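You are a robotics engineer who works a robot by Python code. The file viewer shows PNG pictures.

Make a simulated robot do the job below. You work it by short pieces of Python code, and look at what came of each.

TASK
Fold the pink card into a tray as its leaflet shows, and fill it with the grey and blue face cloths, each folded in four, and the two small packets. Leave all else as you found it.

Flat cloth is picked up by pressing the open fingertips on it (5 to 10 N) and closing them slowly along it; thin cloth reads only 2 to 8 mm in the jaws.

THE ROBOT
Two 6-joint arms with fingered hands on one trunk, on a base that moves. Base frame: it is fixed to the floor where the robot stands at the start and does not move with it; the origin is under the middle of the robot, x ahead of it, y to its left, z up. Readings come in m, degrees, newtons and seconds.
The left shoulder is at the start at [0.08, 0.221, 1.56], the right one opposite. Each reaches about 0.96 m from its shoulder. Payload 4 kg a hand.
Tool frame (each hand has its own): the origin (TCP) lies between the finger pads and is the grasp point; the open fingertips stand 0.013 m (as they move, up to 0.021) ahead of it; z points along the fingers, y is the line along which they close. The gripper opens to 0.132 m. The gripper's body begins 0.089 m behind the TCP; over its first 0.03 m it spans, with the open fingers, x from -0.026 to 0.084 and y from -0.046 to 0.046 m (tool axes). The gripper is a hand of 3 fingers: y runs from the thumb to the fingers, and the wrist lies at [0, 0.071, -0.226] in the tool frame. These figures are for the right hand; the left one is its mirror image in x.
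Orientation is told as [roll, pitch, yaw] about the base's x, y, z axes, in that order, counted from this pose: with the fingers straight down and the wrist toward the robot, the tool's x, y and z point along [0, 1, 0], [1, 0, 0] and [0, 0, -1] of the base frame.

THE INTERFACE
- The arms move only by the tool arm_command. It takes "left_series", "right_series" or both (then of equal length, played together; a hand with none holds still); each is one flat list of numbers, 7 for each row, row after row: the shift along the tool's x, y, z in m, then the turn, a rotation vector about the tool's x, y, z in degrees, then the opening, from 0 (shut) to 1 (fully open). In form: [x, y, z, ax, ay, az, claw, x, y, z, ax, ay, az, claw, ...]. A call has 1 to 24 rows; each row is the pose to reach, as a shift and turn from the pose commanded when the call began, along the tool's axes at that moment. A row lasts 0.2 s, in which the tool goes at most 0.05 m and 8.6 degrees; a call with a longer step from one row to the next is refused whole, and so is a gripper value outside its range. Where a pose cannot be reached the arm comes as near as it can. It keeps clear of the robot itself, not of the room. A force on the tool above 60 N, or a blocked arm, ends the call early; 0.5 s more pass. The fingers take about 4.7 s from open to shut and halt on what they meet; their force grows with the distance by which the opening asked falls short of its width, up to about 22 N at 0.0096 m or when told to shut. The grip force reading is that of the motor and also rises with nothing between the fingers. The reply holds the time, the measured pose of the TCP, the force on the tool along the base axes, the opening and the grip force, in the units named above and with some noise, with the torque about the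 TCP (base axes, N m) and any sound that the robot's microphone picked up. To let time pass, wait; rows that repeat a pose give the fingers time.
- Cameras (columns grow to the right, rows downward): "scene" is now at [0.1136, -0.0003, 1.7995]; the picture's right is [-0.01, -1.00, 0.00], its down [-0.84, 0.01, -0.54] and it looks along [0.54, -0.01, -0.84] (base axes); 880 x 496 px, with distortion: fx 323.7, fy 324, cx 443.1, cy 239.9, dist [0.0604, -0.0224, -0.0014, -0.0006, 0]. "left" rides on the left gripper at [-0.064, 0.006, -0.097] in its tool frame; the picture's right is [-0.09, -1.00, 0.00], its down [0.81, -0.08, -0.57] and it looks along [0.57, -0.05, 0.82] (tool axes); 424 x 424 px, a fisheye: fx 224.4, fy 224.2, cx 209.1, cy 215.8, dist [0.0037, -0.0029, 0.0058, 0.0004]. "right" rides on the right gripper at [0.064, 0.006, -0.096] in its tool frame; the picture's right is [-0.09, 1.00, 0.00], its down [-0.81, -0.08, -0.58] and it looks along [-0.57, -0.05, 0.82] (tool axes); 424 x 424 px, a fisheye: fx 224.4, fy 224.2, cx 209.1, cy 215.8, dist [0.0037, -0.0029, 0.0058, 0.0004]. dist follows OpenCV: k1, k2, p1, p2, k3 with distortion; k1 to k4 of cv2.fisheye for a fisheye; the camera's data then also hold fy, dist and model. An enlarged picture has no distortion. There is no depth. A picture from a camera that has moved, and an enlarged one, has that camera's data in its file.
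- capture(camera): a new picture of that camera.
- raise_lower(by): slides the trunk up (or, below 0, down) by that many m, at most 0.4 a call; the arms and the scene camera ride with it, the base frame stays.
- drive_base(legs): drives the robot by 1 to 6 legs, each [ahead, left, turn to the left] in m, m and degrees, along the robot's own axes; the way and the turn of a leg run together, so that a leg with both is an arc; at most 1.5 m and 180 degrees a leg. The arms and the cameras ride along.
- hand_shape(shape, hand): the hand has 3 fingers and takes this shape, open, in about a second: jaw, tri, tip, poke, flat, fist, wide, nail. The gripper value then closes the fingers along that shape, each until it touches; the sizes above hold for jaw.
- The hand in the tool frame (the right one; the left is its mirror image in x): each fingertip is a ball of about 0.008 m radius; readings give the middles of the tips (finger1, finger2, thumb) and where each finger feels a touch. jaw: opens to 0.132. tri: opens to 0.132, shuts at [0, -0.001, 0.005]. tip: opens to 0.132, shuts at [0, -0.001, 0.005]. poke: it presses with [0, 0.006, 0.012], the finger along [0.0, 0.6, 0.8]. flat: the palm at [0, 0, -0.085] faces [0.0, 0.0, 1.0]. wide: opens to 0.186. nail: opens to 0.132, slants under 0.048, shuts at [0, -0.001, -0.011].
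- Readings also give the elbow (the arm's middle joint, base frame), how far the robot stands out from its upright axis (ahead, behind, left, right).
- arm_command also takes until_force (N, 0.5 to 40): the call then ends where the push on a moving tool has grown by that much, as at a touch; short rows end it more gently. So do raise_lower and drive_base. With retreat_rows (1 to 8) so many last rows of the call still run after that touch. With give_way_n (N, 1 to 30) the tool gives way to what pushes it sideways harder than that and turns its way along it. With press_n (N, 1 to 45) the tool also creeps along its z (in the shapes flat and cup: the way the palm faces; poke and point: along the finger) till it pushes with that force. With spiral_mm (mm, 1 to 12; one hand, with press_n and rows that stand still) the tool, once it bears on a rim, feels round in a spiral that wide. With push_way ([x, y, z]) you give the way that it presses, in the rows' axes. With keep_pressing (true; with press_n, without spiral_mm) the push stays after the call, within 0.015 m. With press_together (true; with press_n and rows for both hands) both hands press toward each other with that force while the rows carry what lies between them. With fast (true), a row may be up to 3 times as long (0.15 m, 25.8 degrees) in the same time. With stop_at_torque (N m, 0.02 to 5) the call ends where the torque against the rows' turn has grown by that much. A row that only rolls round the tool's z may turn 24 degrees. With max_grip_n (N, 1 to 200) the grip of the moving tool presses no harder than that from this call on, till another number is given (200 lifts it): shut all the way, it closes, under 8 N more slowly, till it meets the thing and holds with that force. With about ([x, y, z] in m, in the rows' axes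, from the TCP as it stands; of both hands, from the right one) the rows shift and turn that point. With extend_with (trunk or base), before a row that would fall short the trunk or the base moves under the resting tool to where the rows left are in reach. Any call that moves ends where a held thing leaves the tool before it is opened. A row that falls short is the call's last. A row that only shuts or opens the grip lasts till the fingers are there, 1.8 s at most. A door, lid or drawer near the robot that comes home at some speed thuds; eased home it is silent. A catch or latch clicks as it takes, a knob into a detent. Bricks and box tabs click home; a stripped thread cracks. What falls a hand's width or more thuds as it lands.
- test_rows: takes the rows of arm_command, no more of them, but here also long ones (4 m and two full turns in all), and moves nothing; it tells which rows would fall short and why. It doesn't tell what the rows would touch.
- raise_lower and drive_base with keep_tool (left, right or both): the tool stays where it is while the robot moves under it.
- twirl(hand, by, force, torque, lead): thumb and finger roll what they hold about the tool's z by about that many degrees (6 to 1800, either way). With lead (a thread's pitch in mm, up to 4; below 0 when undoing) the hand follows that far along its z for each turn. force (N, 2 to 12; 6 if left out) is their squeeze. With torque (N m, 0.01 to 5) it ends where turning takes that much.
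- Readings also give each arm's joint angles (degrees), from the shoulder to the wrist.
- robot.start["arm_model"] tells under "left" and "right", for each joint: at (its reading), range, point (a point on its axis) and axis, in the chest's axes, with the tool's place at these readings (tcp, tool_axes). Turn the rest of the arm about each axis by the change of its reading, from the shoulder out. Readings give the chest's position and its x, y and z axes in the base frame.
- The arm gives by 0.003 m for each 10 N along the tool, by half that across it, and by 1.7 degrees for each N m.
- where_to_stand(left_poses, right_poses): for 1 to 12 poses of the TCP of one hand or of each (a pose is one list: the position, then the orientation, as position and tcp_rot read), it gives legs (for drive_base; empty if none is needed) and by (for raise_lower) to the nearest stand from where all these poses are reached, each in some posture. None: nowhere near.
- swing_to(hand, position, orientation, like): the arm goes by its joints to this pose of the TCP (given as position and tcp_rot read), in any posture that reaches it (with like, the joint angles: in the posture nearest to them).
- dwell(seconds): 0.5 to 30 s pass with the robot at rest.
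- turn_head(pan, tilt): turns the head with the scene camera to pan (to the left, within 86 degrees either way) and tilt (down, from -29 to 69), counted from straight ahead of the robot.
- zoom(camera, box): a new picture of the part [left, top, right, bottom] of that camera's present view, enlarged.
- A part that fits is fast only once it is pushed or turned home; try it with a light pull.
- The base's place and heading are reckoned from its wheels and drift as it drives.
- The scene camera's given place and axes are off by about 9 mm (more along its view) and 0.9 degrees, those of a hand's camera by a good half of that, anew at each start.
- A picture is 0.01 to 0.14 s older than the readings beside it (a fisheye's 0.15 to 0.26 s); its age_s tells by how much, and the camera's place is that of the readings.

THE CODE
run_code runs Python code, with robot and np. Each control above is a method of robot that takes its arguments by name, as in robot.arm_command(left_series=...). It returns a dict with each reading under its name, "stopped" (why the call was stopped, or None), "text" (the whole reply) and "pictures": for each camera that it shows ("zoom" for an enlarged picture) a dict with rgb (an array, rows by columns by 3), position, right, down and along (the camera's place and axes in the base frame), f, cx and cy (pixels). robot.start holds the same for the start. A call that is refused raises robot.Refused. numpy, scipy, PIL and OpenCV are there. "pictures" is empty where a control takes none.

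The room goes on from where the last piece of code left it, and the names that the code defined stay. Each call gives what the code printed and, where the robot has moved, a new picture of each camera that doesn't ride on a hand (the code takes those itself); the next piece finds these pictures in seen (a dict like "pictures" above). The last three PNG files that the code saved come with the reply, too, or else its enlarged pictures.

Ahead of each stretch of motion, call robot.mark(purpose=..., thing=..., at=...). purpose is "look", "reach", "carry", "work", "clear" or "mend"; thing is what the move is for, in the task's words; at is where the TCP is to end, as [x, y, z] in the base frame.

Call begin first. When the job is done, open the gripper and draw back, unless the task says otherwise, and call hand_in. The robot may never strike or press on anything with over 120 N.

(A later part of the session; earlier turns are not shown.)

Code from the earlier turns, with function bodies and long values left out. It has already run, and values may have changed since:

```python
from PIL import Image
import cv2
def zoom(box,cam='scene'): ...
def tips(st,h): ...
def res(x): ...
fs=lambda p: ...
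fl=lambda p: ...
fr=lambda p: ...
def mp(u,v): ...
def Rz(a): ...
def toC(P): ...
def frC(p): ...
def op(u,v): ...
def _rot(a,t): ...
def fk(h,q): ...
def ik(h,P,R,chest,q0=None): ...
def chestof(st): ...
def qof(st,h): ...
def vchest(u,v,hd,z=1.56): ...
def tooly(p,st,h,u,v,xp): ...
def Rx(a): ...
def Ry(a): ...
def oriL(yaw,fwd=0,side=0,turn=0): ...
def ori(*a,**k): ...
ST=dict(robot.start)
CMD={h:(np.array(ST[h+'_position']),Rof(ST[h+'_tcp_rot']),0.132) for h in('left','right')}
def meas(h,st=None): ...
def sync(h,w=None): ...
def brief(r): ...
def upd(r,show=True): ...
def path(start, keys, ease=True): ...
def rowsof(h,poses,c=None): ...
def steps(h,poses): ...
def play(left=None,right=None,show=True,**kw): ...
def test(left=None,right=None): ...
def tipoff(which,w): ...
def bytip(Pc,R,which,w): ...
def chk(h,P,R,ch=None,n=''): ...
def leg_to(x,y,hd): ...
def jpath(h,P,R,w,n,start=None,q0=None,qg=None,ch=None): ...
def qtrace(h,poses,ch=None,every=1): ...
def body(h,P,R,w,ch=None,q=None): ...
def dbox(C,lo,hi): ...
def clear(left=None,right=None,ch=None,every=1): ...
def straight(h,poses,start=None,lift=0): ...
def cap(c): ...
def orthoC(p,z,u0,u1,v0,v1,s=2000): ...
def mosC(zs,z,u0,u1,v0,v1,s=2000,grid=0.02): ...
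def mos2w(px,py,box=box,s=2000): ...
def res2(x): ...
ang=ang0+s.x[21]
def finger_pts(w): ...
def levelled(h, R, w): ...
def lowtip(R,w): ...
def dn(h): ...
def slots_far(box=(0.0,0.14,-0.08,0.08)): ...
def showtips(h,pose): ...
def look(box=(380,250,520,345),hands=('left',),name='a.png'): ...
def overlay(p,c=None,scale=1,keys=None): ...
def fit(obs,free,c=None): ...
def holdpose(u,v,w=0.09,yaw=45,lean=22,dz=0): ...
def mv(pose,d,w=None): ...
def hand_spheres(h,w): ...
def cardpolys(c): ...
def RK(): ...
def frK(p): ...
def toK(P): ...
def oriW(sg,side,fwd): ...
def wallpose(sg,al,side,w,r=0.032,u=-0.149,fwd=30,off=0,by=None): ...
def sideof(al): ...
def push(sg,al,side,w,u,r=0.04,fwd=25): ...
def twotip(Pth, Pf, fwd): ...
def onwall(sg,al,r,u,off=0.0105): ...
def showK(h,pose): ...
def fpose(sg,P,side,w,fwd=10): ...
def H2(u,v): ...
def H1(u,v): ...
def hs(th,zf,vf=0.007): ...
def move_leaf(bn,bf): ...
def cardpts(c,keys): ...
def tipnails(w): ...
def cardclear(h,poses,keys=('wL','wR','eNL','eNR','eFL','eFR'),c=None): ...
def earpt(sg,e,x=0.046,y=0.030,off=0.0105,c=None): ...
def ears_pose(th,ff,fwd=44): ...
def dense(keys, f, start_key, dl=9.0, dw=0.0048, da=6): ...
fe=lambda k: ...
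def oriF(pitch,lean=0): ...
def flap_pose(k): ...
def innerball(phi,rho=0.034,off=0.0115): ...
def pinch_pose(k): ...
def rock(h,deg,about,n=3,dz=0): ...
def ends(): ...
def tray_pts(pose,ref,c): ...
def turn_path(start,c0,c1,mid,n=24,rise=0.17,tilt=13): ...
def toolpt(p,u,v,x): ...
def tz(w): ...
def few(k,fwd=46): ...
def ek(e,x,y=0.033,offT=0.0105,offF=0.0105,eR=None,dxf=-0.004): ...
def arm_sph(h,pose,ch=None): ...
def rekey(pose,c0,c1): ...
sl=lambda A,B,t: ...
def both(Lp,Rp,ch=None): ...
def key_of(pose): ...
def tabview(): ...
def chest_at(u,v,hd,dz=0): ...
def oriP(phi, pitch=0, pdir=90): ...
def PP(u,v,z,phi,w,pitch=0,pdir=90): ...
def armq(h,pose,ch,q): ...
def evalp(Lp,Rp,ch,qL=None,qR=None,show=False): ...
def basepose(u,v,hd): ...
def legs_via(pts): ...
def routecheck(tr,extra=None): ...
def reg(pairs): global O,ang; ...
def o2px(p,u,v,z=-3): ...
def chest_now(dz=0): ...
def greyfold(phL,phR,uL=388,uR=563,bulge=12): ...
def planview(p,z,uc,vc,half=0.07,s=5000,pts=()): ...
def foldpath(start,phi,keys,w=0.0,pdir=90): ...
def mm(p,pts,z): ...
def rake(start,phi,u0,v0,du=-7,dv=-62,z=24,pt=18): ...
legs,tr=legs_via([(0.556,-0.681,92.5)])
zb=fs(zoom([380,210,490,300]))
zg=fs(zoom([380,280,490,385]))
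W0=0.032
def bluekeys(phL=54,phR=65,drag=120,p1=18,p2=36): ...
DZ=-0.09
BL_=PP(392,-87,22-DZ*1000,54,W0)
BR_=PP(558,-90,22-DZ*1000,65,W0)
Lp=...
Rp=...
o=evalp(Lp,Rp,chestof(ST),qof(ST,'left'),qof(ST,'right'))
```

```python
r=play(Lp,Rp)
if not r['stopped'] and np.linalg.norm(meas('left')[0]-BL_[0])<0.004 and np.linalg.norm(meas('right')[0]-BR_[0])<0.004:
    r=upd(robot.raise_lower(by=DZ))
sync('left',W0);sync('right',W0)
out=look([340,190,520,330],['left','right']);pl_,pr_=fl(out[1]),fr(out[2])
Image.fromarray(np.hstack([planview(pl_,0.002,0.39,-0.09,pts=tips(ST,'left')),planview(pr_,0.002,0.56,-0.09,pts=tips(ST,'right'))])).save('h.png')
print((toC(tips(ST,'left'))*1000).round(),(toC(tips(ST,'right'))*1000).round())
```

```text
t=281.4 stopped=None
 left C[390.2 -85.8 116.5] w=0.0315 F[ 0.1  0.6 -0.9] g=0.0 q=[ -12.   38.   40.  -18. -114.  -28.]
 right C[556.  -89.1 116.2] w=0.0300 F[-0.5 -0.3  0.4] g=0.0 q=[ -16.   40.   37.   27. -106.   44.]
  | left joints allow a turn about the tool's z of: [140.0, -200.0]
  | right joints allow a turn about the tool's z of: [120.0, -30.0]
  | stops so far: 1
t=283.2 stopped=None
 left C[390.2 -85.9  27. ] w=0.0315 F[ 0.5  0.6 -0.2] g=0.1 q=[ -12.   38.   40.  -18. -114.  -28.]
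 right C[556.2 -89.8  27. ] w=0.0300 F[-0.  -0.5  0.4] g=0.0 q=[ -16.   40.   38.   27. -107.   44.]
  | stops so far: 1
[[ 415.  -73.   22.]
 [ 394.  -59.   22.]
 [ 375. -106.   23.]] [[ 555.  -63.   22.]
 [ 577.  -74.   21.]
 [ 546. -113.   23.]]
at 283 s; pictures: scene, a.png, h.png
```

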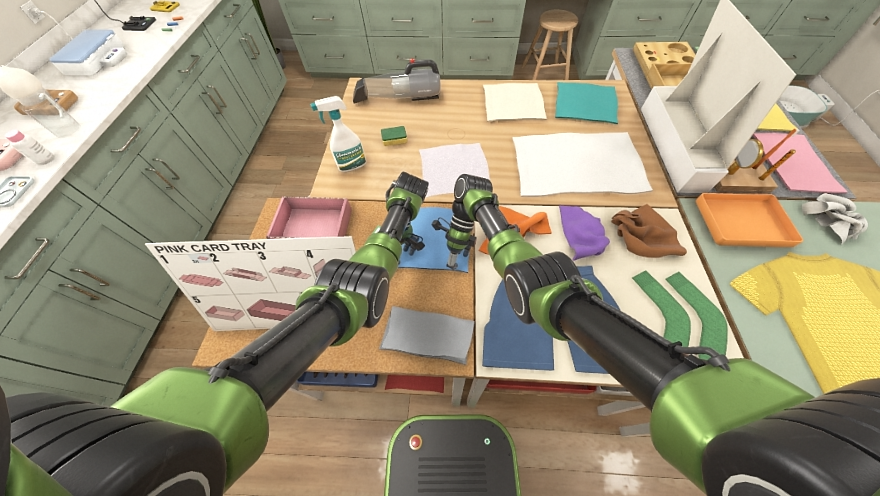

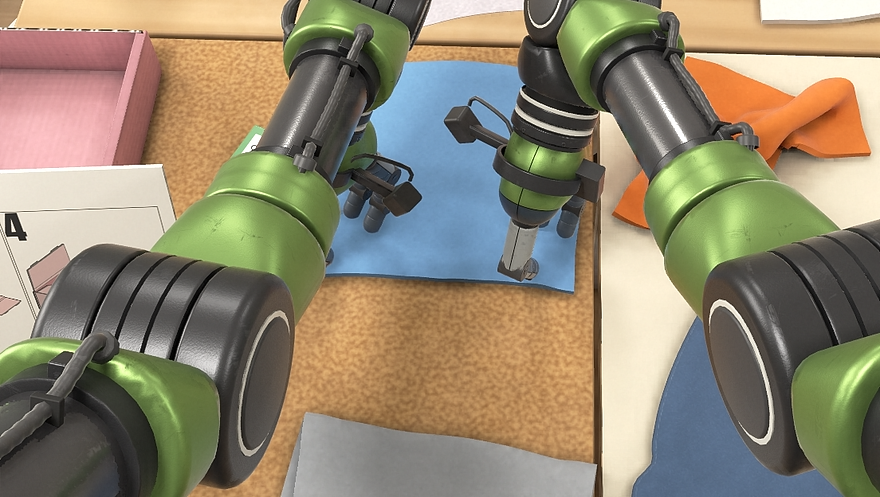

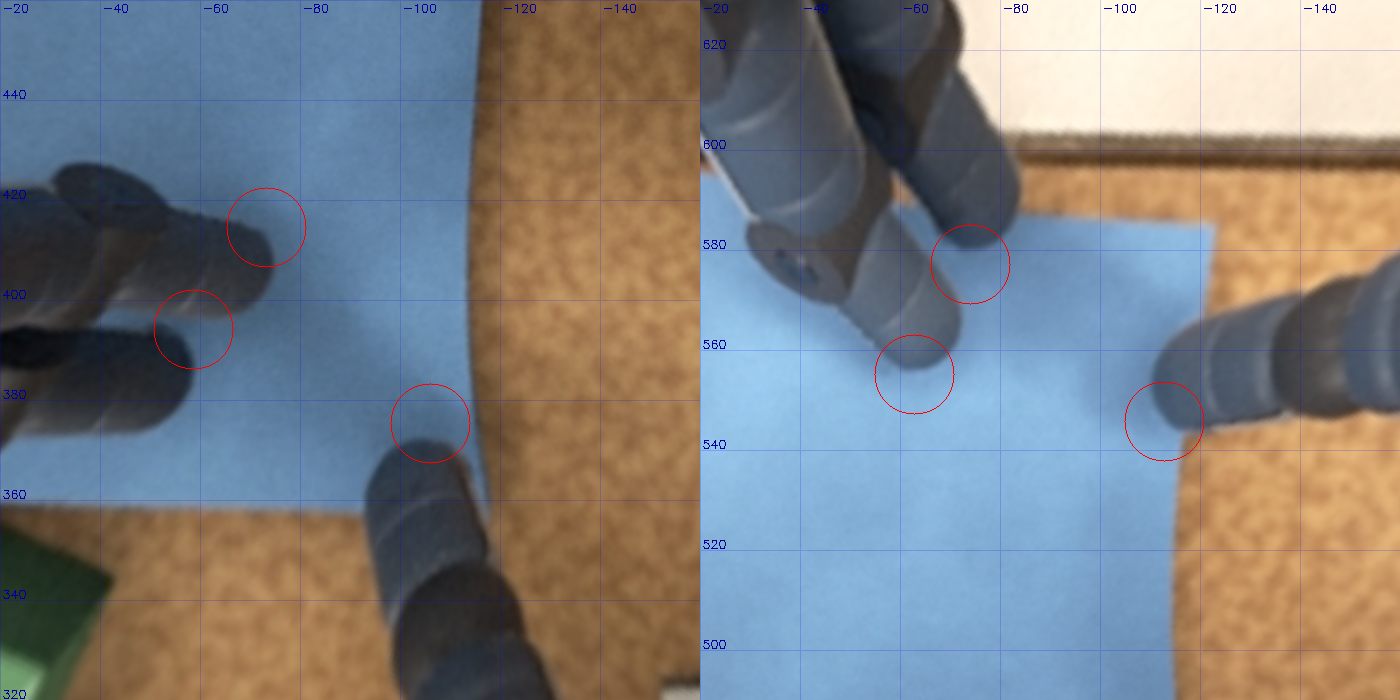

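```python
Lp=path(CMD['left'],[(*mv(CMD['left'],[0,-0.003,-0.010]),2)]);Rp=path(CMD['right'],[(*mv(CMD['right'],[0,0,-0.010],0.034),2)])
ws=list(np.linspace(W0,0,10)[1:])
Lp=Lp+[Lp[-1]]*3+[(*Lp[-1][:2],w) for w in ws];Rp=Rp+[Rp[-1]]*3+[(*Rp[-1][:2],w) for w in ws]
robot.mark(purpose='work',thing='blue face cloth',at=[float(x) for x in Lp[-1][0]])
r=play(Lp,Rp,press_n=7);sync('left',0.0);sync('right',0.0)
print((toC(tips(ST,'left'))*1000).round(1),(toC(tips(ST,'right'))*1000).round(1))
out=look([380,195,500,285],['left','right'])
```

```text
t=288.1 stopped=None
 left C[392.1 -85.9  10.7] w=0.0045 F[2.9 2.6 6.8] g=22.1 q=[ -13.   40.   34.  -17. -110.  -27.]
 right C[556.1 -87.5  11.5] w=0.0090 F[1.  0.4 5.5] g=22.1 q=[ -16.   43.   28.   26. -101.   42.]
  | left_mean force: [1.37, 1.57, 6.14]
  | right_mean force: [0.83, -0.76, 6.43]
  | left joints allow a turn about the tool's z of: [140.0, -200.0]
  | right joints allow a turn about the tool's z of: [120.0, -10.0]
  | stops so far: 1
[[403.1 -90.    8.3]
 [386.2 -73.9   7.6]
 [391.  -86.3  11.2]] [[548.4 -74.1   9.1]
 [569.8 -85.1   9.3]
 [553.3 -93.7  10.9]]
at 288 s; pictures: scene, a.png, h.png
```

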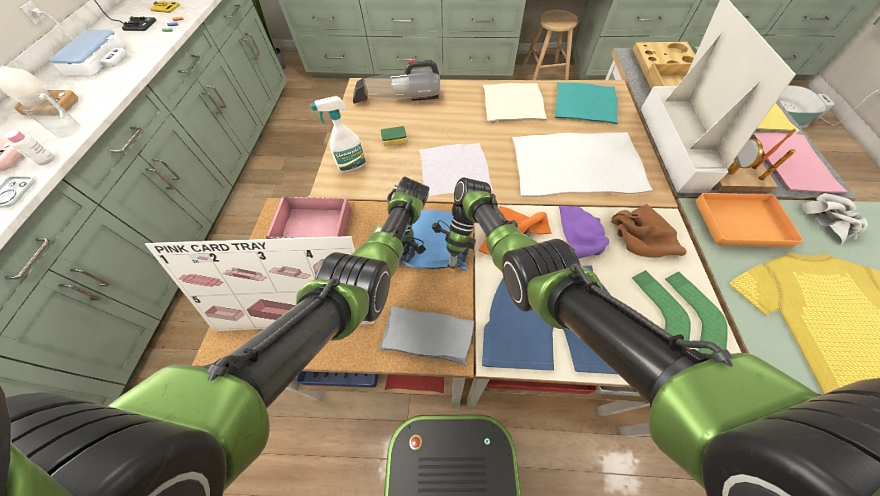

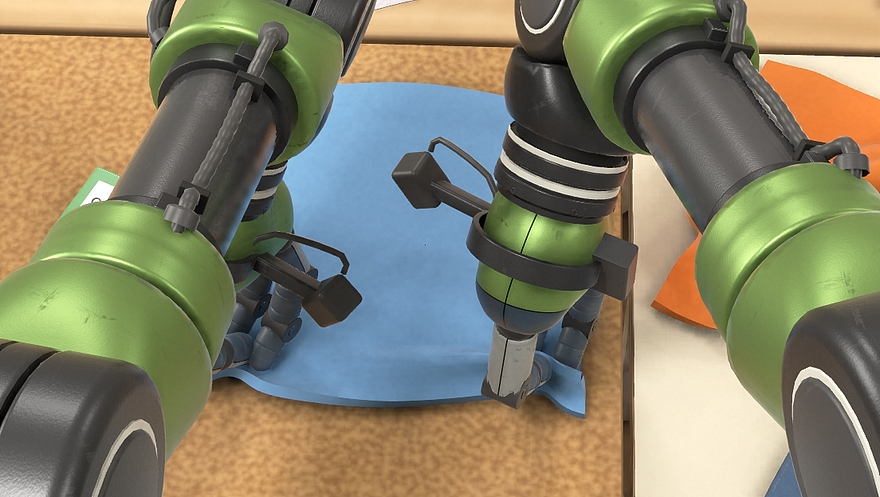

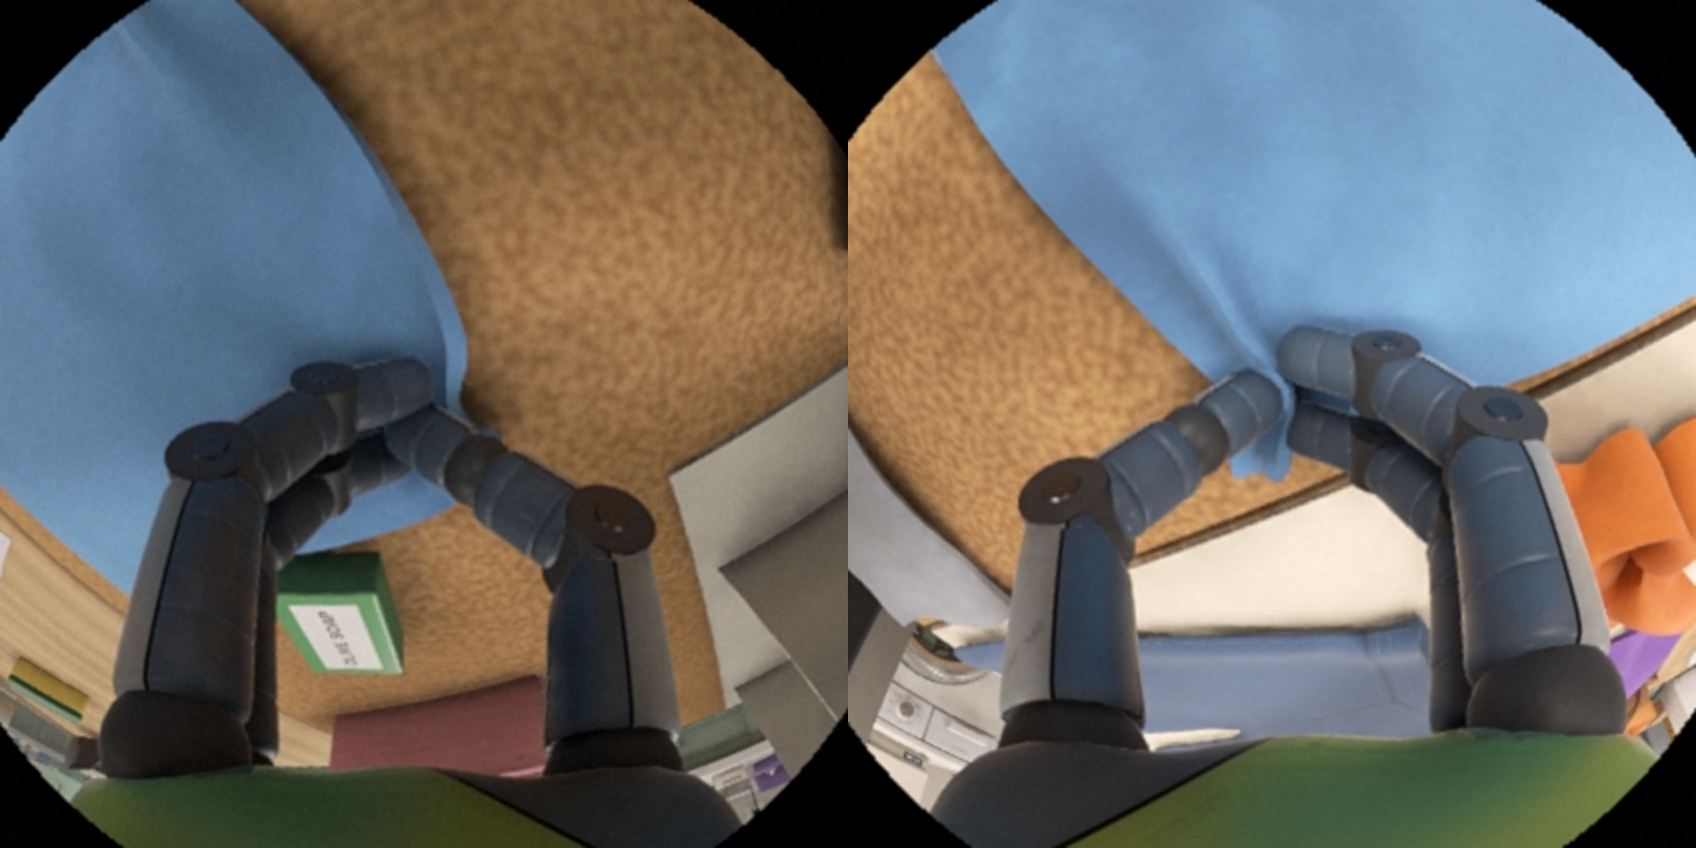

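```python
print(ST['left_fingertips'],ST['left_touch'],ST['right_fingertips'])
za=zoom([160,150,290,280],'left');zb=zoom([385,250,425,280])
Image.fromarray(cv2.resize(za['rgb'],None,fx=2,fy=2,interpolation=cv2.INTER_CUBIC)).save('b.png');Image.fromarray(zb['rgb']).save('c.png')
```

```text
[[-0.0113, 0.0031, 0.0024], [0.0118, 0.0062, 0.0031], [0.0006, -0.001, -0.0005]] [None, [0.016, 0.0448, 0.0138], None] [[0.0126, 0.0089, 0.0024], [-0.0115, 0.0079, 0.0023], [-0.0001, -0.0068, 0.0006]]
at 288 s; pictures: b.png, c.png
```

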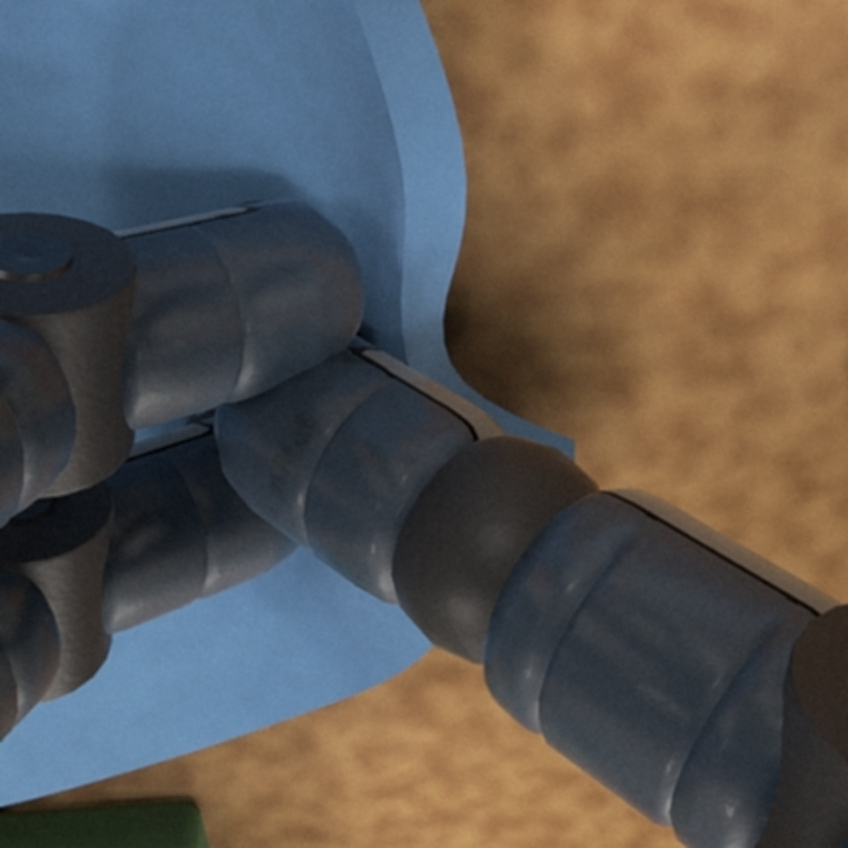

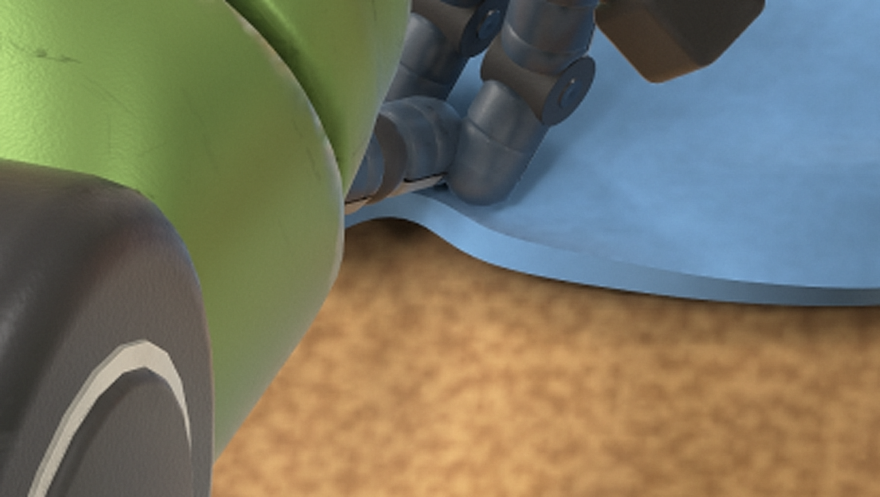

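```python
Lp=path(CMD['left'],[(*mv(CMD['left'],[0,-0.002,0.017]),2)])
r=play(Lp,None);sync('left',0.0)
print(ST['left_fingertips'])
out=look([380,195,500,285],['left'])
```

```text
t=289.3 stopped=None
 left C[390.4 -90.5  24.8] w=0.0037 F[ 0.6  0.3 -0.1] g=22.3 q=[ -12.   37.   42.  -18. -114.  -28.]
 right C[556.1 -87.5  11.4] w=0.0090 F[ 2.3 -0.4  5.9] g=21.7 q=[ -16.   43.   29.   26. -102.   42.]
  | left joints allow a turn about the tool's z of: [140.0, -20.0]
  | stops so far: 1
[[-0.0117, 0.003, 0.0027], [0.0124, 0.0047, 0.0032], [0.0006, -0.001, -0.0005]]
at 289 s; pictures: scene, a.png, h.png
```

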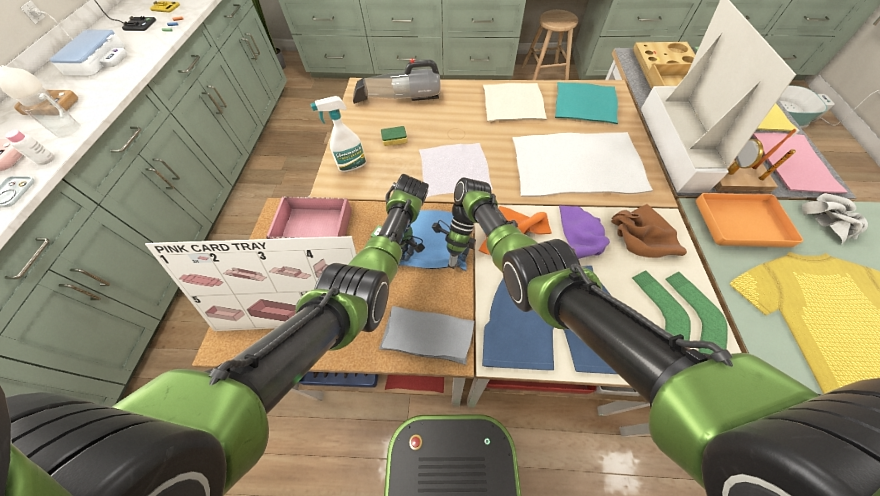

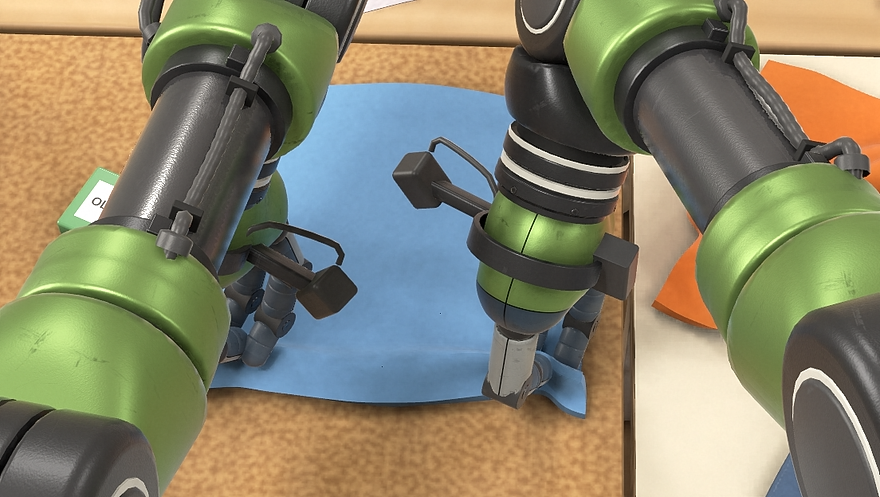

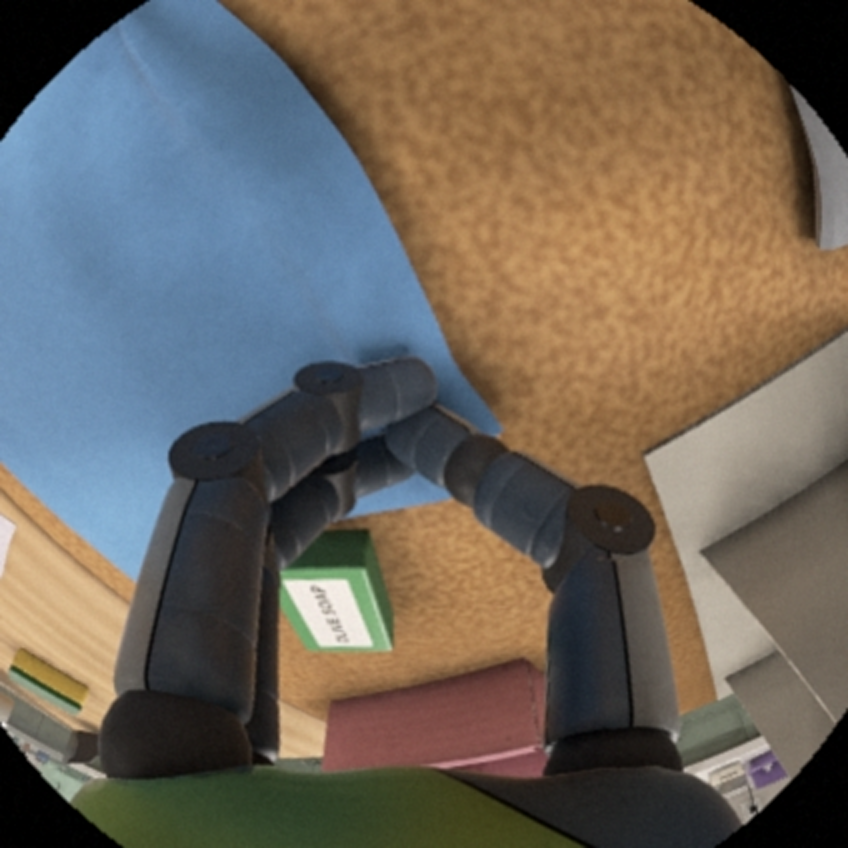

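```python
pl_=fl(out[1]);zs_=fs(out[0])
W1=0.043;G=PP(395,-83,22,54,W1)
tp=[G[0]+G[1]@tipoff(k,W1) for k in('thumb','f+','f-')]
Image.fromarray(np.hstack([planview(pl_,0.002,0.39,-0.09,pts=tp),planview(zs_,0.002,0.42,-0.09,pts=tp)])).save('h.png')
```

```text
at 289 s; pictures: h.png
```

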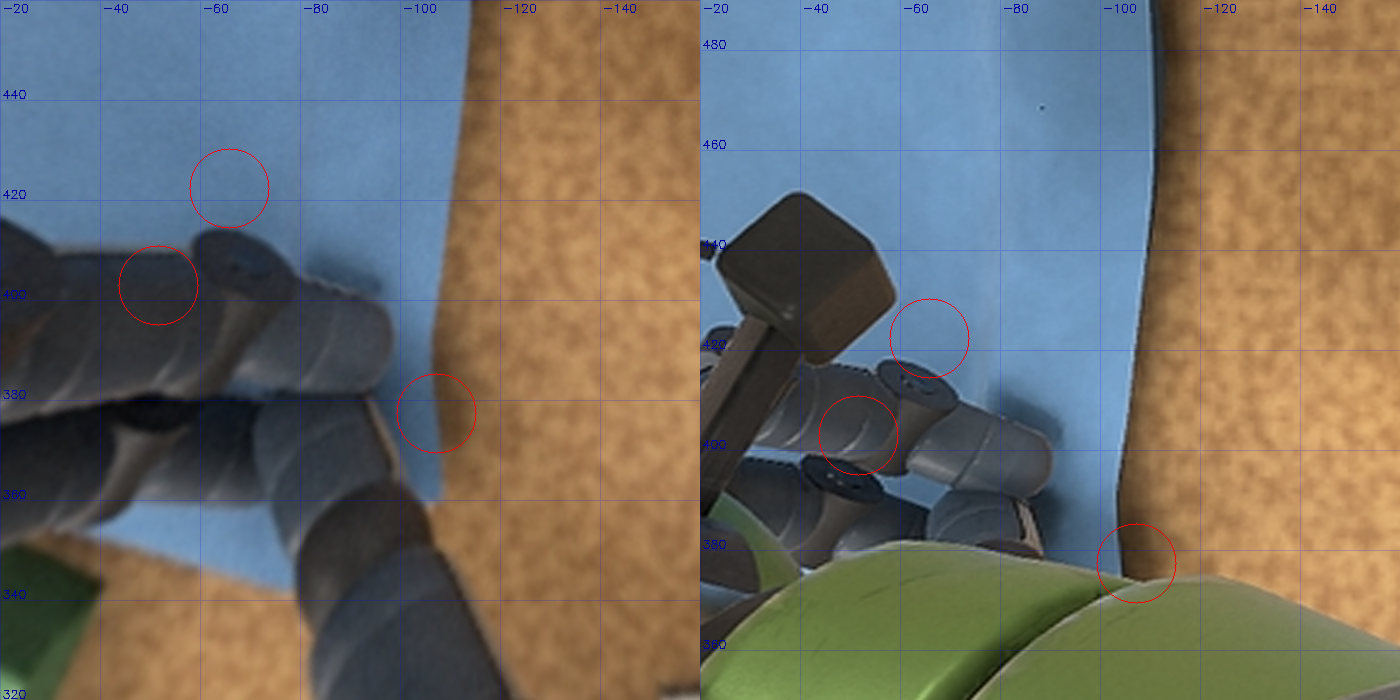

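```python
G=PP(388,-78,22,54,W1);G2=PP(388,-78,12,54,W1)
Lp=path(CMD['left'],[(*G,8),(*G2,2)],ease=False)
robot.mark(purpose='mend',thing='blue face cloth',at=[float(x) for x in G2[0]])
r=play(Lp[:8],None,show=False)
r=play(Lp[8:]+[Lp[-1]]*4,None,press_n=7);sync('left')
ws=list(np.linspace(W1,0,13)[1:])
r=play([(*CMD['left'][:2],w) for w in ws],None,press_n=7);sync('left',0.0)
print(ST['left_fingertips'],(toC(tips(ST,'left'))*1000).round(1))
out=look([380,195,500,285],['left','right'])
```

```text
t=293.4 stopped=None
 left C[389.1 -76.2  13.5] w=0.0425 F[-0.  -1.5  8. ] g=0.1 q=[ -12.   44.   26.  -17. -106.  -26.]
 right C[556.  -88.6  11.5] w=0.0090 F[ 0.8 -0.6  5. ] g=22.0 q=[ -16.   43.   28.   26. -101.   42.]
  | left_mean force: [-0.11, -1.54, 9.48]
  | right_mean force: [0.97, -0.48, 4.87]
  | left joints allow a turn about the tool's z of: [140.0, -10.0]
  | stops so far: 1
t=298.6 stopped=None
 left C[390.4 -74.5  11. ] w=0.0112 F[3.7 1.2 9. ] g=22.3 q=[ -12.   46.   23.  -17. -105.  -26.]
 right C[556.1 -88.7  11.4] w=0.0090 F[-1.2  0.8  5.6] g=22.2 q=[ -16.   43.   29.   26. -102.   42.]
  | left_mean force: [2.24, 0.28, 6.37]
  | right_mean force: [-0.53, 0.28, 6.03]
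  | left joints allow a turn about the tool's z of: [140.0, -10.0]
  | stops so far: 1
[[-0.0129, 0.0087, 0.0028], [0.0126, 0.0085, 0.0031], [-0.0004, -0.0066, 0.0003]] [[405.9 -75.1   8.3]
 [385.2 -60.2   7.9]
 [386.8 -80.1  10.7]]
at 299 s; pictures: scene, a.png, h.png
```

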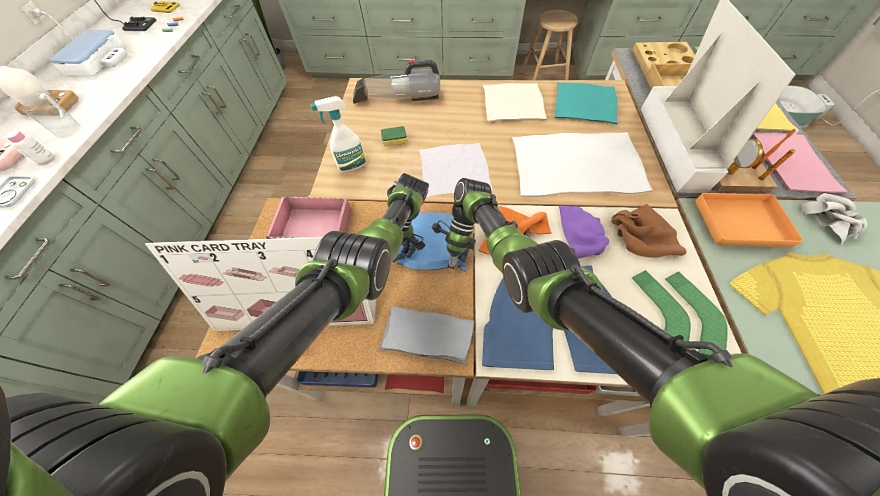

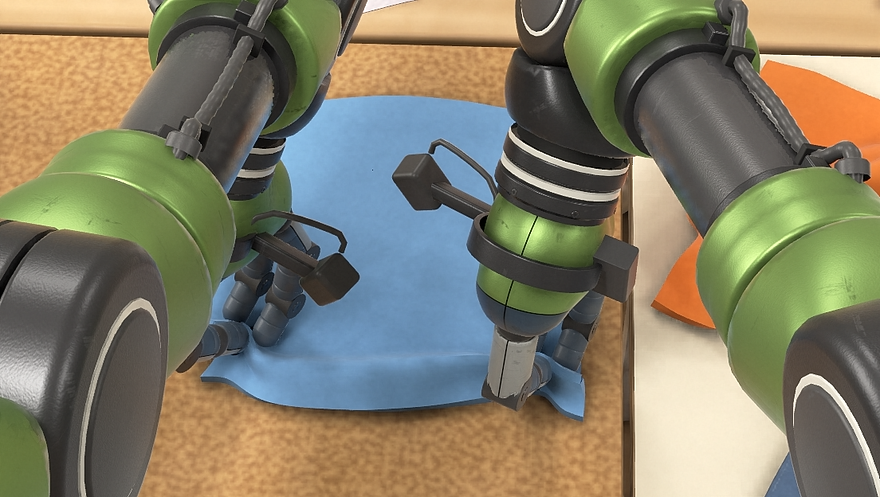

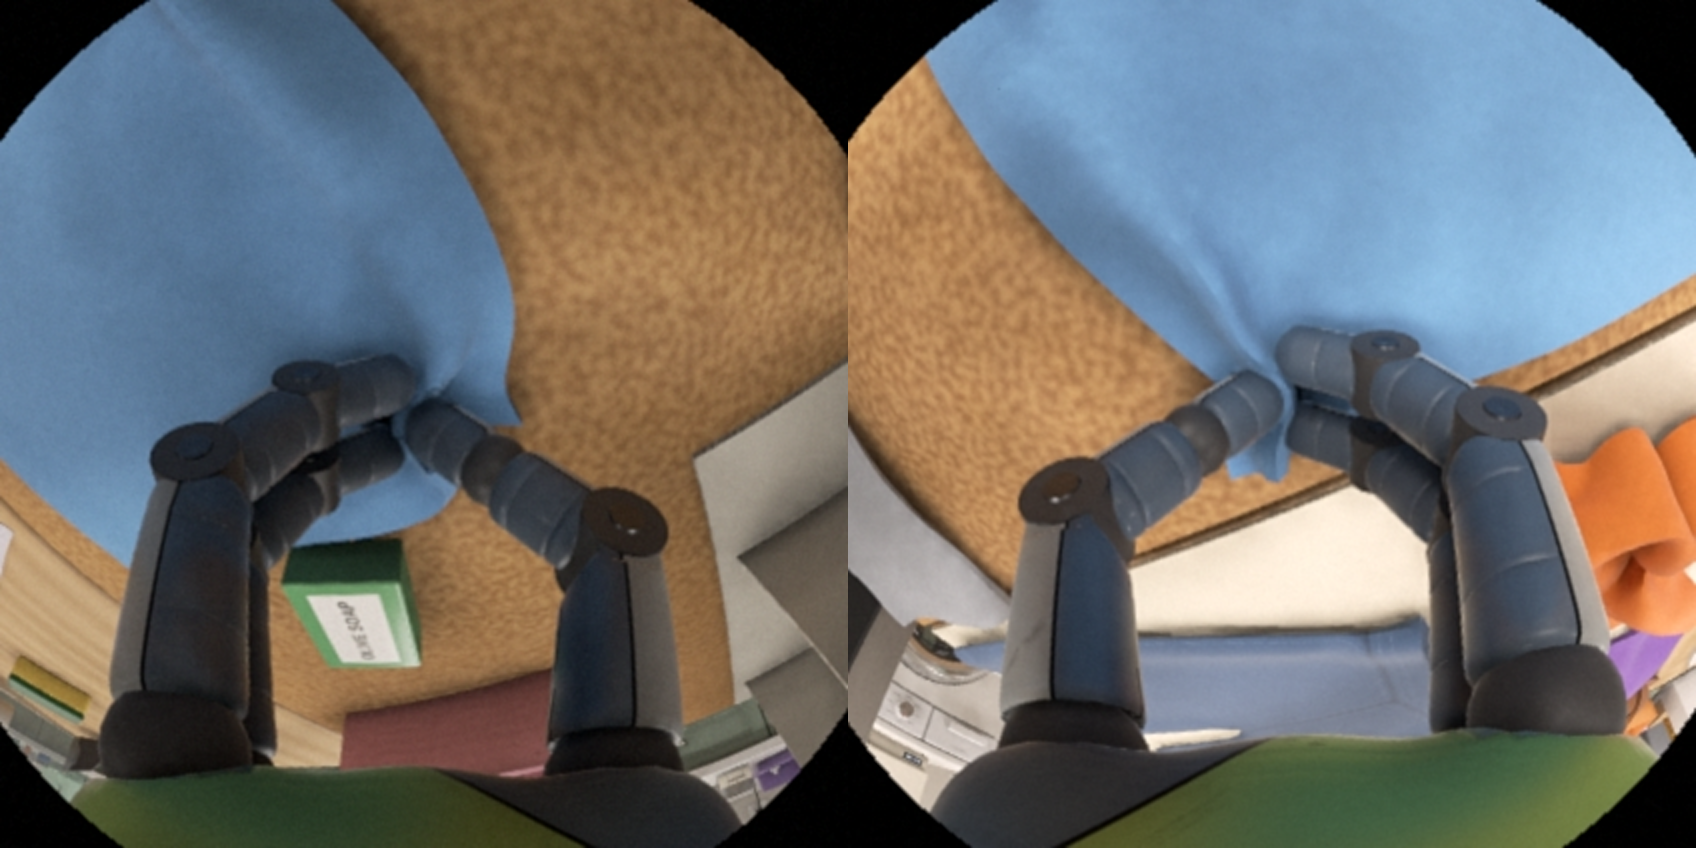

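```python
sync('right',0.0)
Lp=foldpath(CMD['left'],54,[(397,-100,22,11,0,3),(403,-150,32,21,0,3),(403,-188,36,27,0,3)])
Rp=foldpath(CMD['right'],65,[(562,-111,22,11,0,3),(569,-159,32,21,0,3),(569,-196,36,27,0,3)])
o=evalp(Lp,Rp,chestof(ST),qof(ST,'left'),qof(ST,'right'));print(o[:,0].round(),o[:,7].round(),o[:,3:5].max(),o[:,2].min())
robot.mark(purpose='work',thing='blue face cloth',at=[float(x) for x in Lp[-1][0]])
if o[:,3:5].max()<2: r=play(Lp,Rp)
sync('left',0.0);sync('right',0.0)
out=look([375,215,495,320],['left','right'])
```

```text
[32. 33. 40. 48. 53. 43. 40. 32. 30.] [-108. -112. -113. -114. -114. -113. -112. -111. -110.] 3.368896040102048e-08 33.51751003273817
t=301.2 stopped=None
 left C[ 401.1 -193.5   38.4] w=0.0103 F[ 0.2 -0.4  0.7] g=22.3 q=[ -20.    0.   98.  -21. -110.  -18.]
 right C[ 568.9 -198.9   39.1] w=0.0090 F[-0.6 -0.2  0.5] g=22.3 q=[ -24.    1.   98.   19. -100.   51.]
  | left joints allow a turn about the tool's z of: [140.0, -190.0]
  | right joints allow a turn about the tool's z of: [110.0, -60.0]
  | stops so far: 1
at 301 s; pictures: scene, a.png, h.png
```

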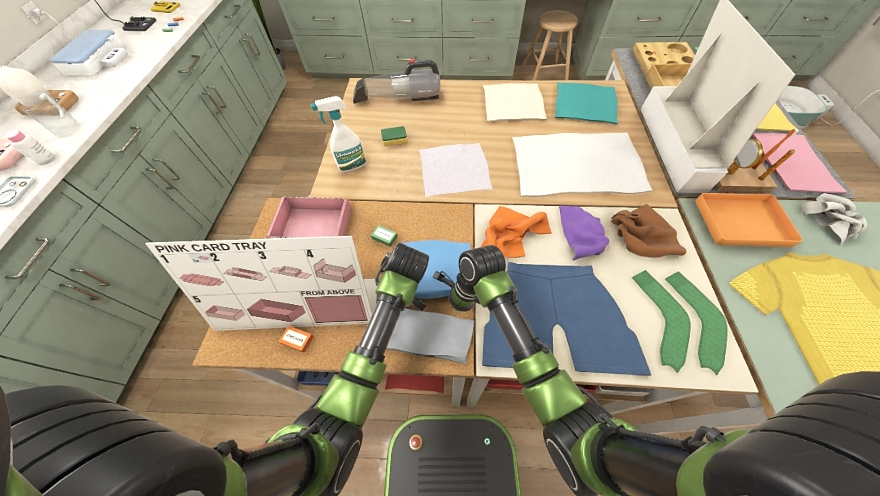

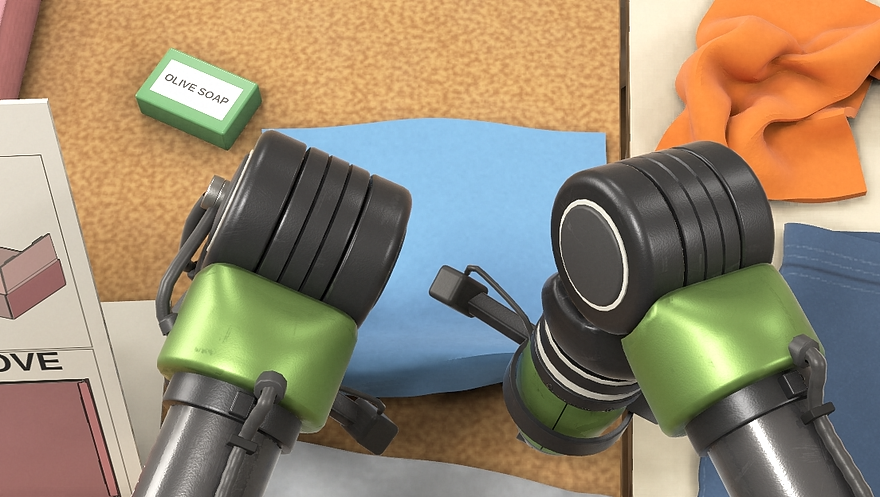

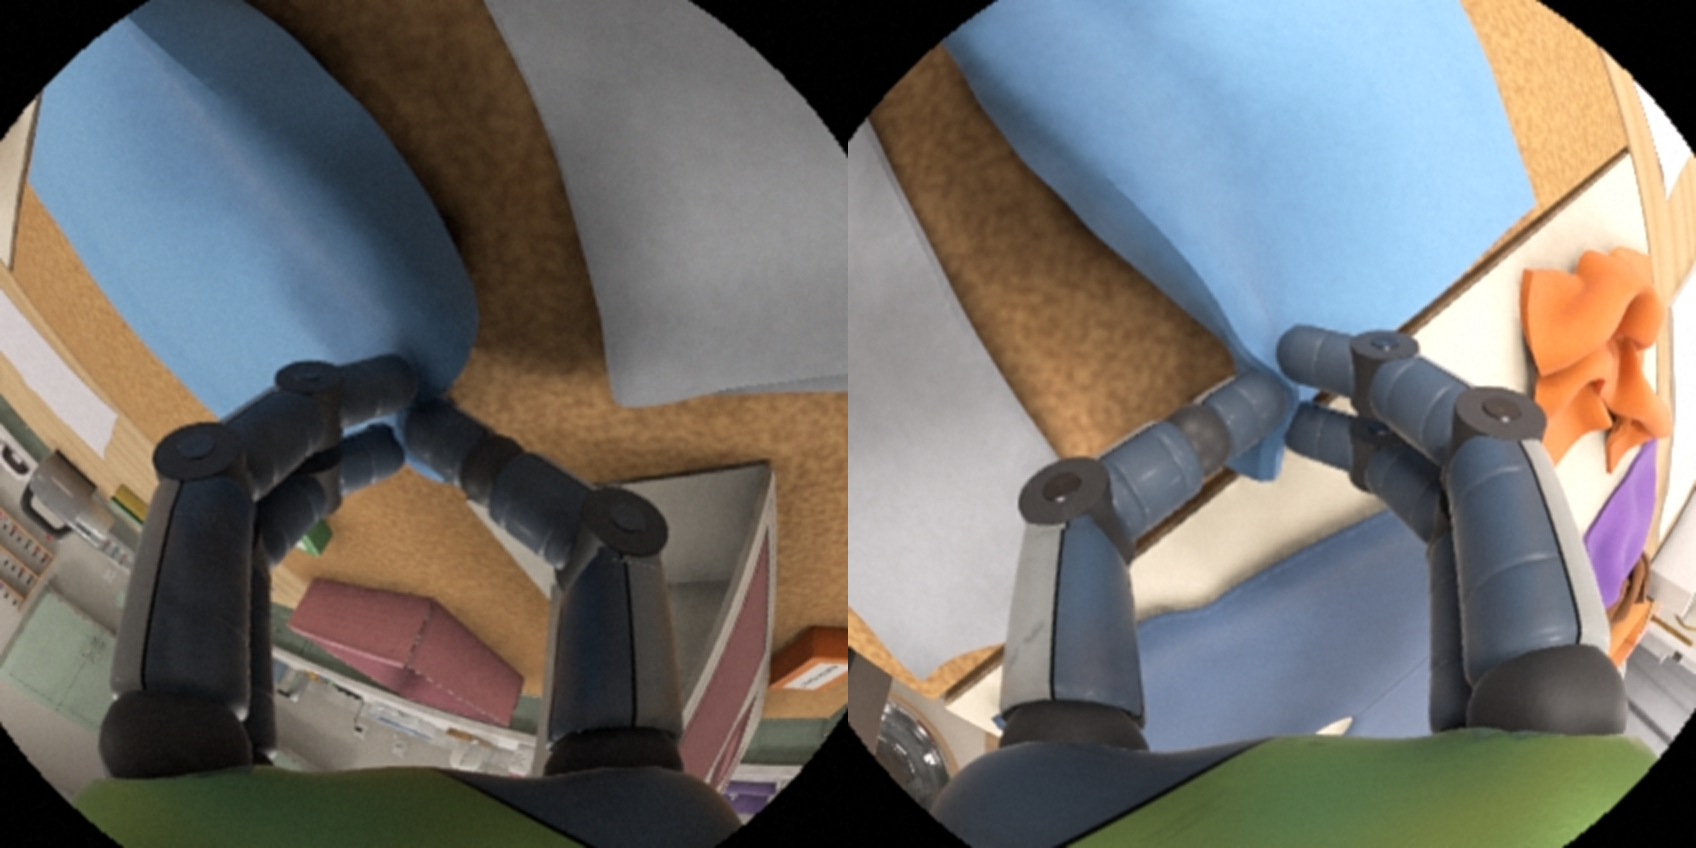

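```python
zs_=fs(out[0])
print('far edge',mm(zs_,((262,129),(310,127),(445,117),(550,131),(605,133)),2),'right side',mm(zs_,((606,163),),2))
pr_=fr(out[2]);print(mm(pr_,(H2(1534,205),H2(1400,330)),2))
```

```text
far edge [[363.3, -23.0], [395.2, -20.6], [484.8, -10.3], [555.0, -19.6], [591.4, -20.2]] right side [[591.9, -43.5]]
[[592.8, -18.3], [599.1, -131.4]]
at 301 s; pictures: none, as the robot has not moved
```

```python
Lp=foldpath(CMD['left'],54,[(403,-176,58,31,0,2),(403,-154,77,33,0,2),(401,-131,82,31,0,2),(398,-117,59,25,0,3),(395,-94,35,20,0,3),(394,-83,24,18,0,2)])
Rp=foldpath(CMD['right'],65,[(569,-180,58,31,0,2),(569,-156,77,33,0,2),(568,-131,82,31,0,2),(565,-116,59,25,0,3),(562,-92,35,20,0,3),(561,-80,24,18,0,2)])
o=evalp(Lp,Rp,chestof(ST),qof(ST,'left'),qof(ST,'right'));print(o[:,0].round(),o[:,7].round(),o[:,3:5].max(),o[:,2].min())
robot.mark(purpose='work',thing='blue face cloth',at=[float(x) for x in Lp[-1][0]])
if o[:,3:5].max()<2: r=play(Lp,Rp)
sync('left',0.0);sync('right',0.0)
out=look([380,210,495,305],['left','right'])
```

```text
[28. 29. 30. 31. 35. 39. 41. 44. 48. 54. 49. 45. 43. 41.] [-110. -109. -110. -110. -110. -111. -112. -112. -112. -111. -110. -110. -109. -108.] 5.5426410363295145e-08 38.05079182815071
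t=304.6 stopped=None
 left C[394.7 -84.   28.5] w=0.0103 F[ 0.6 -0.3  0.9] g=22.4 q=[ -14.   22.   68.  -20. -109.  -24.]
 right C[561.7 -80.6  27.6] w=0.0090 F[ 0.1 -0.4  0.5] g=21.7 q=[ -17.   24.   65.   21. -101.   44.]
  | left joints allow a turn about the tool's z of: [140.0, -200.0]
  | right joints allow a turn about the tool's z of: [120.0, -60.0]
  | stops so far: 1
at 305 s; pictures: scene, a.png, h.png
```

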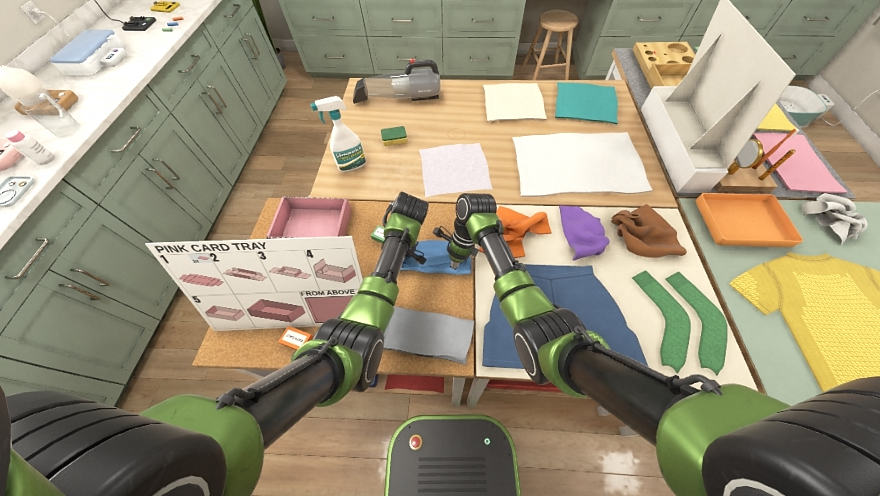

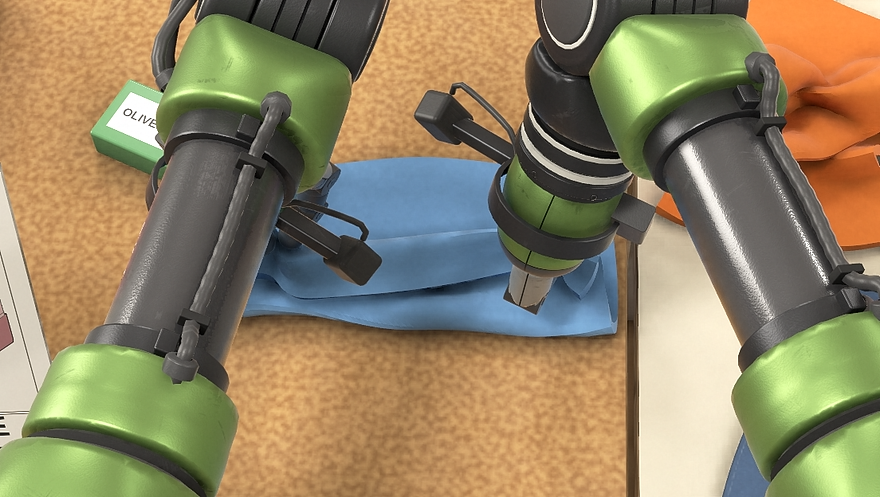

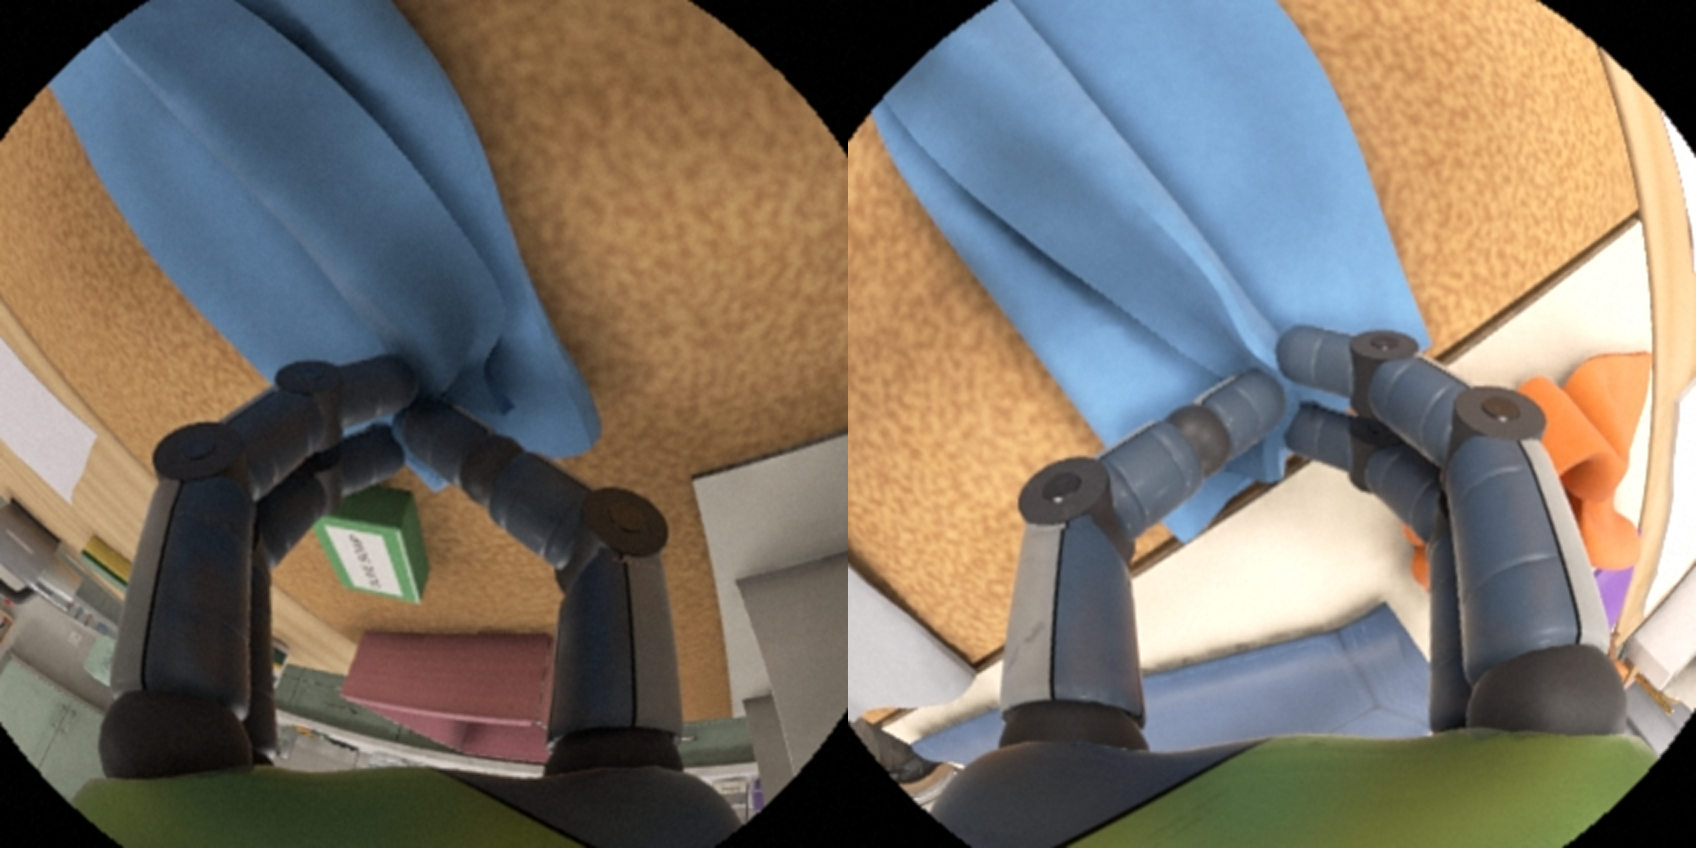

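```python
zs_=fs(out[0]);pl_,pr_=fl(out[1]),fr(out[2])
print('far edge',mm(zs_,((340,159),(420,157),(500,163)),2))
print('crease',mm(zs_,((250,316),(320,319),(400,330),(500,333),(616,334)),2))
print('hem edge',mm(zs_,((310,297),(420,289)),18),'loop top',mm(zs_,((330,236),(430,231),(495,229)),20))
print(mm(pl_,(H1(598,435),H1(570,456)),4),mm(pr_,(H2(1185,541),),4))
```

```text
far edge [[429.0, -13.9], [477.3, -11.2], [525.8, -14.3]]
crease [[385.8, -121.7], [426.0, -122.5], [472.0, -128.2], [528.7, -128.6], [594.2, -127.4]]
hem edge [[421.3, -117.0], [483.0, -110.2]] loop top [[429.6, -78.2], [487.0, -73.3], [524.3, -71.0]]
[[354.5, -125.1], [348.0, -113.1]] [[600.7, -135.2]]
at 305 s; pictures: none, as the robot has not moved
```

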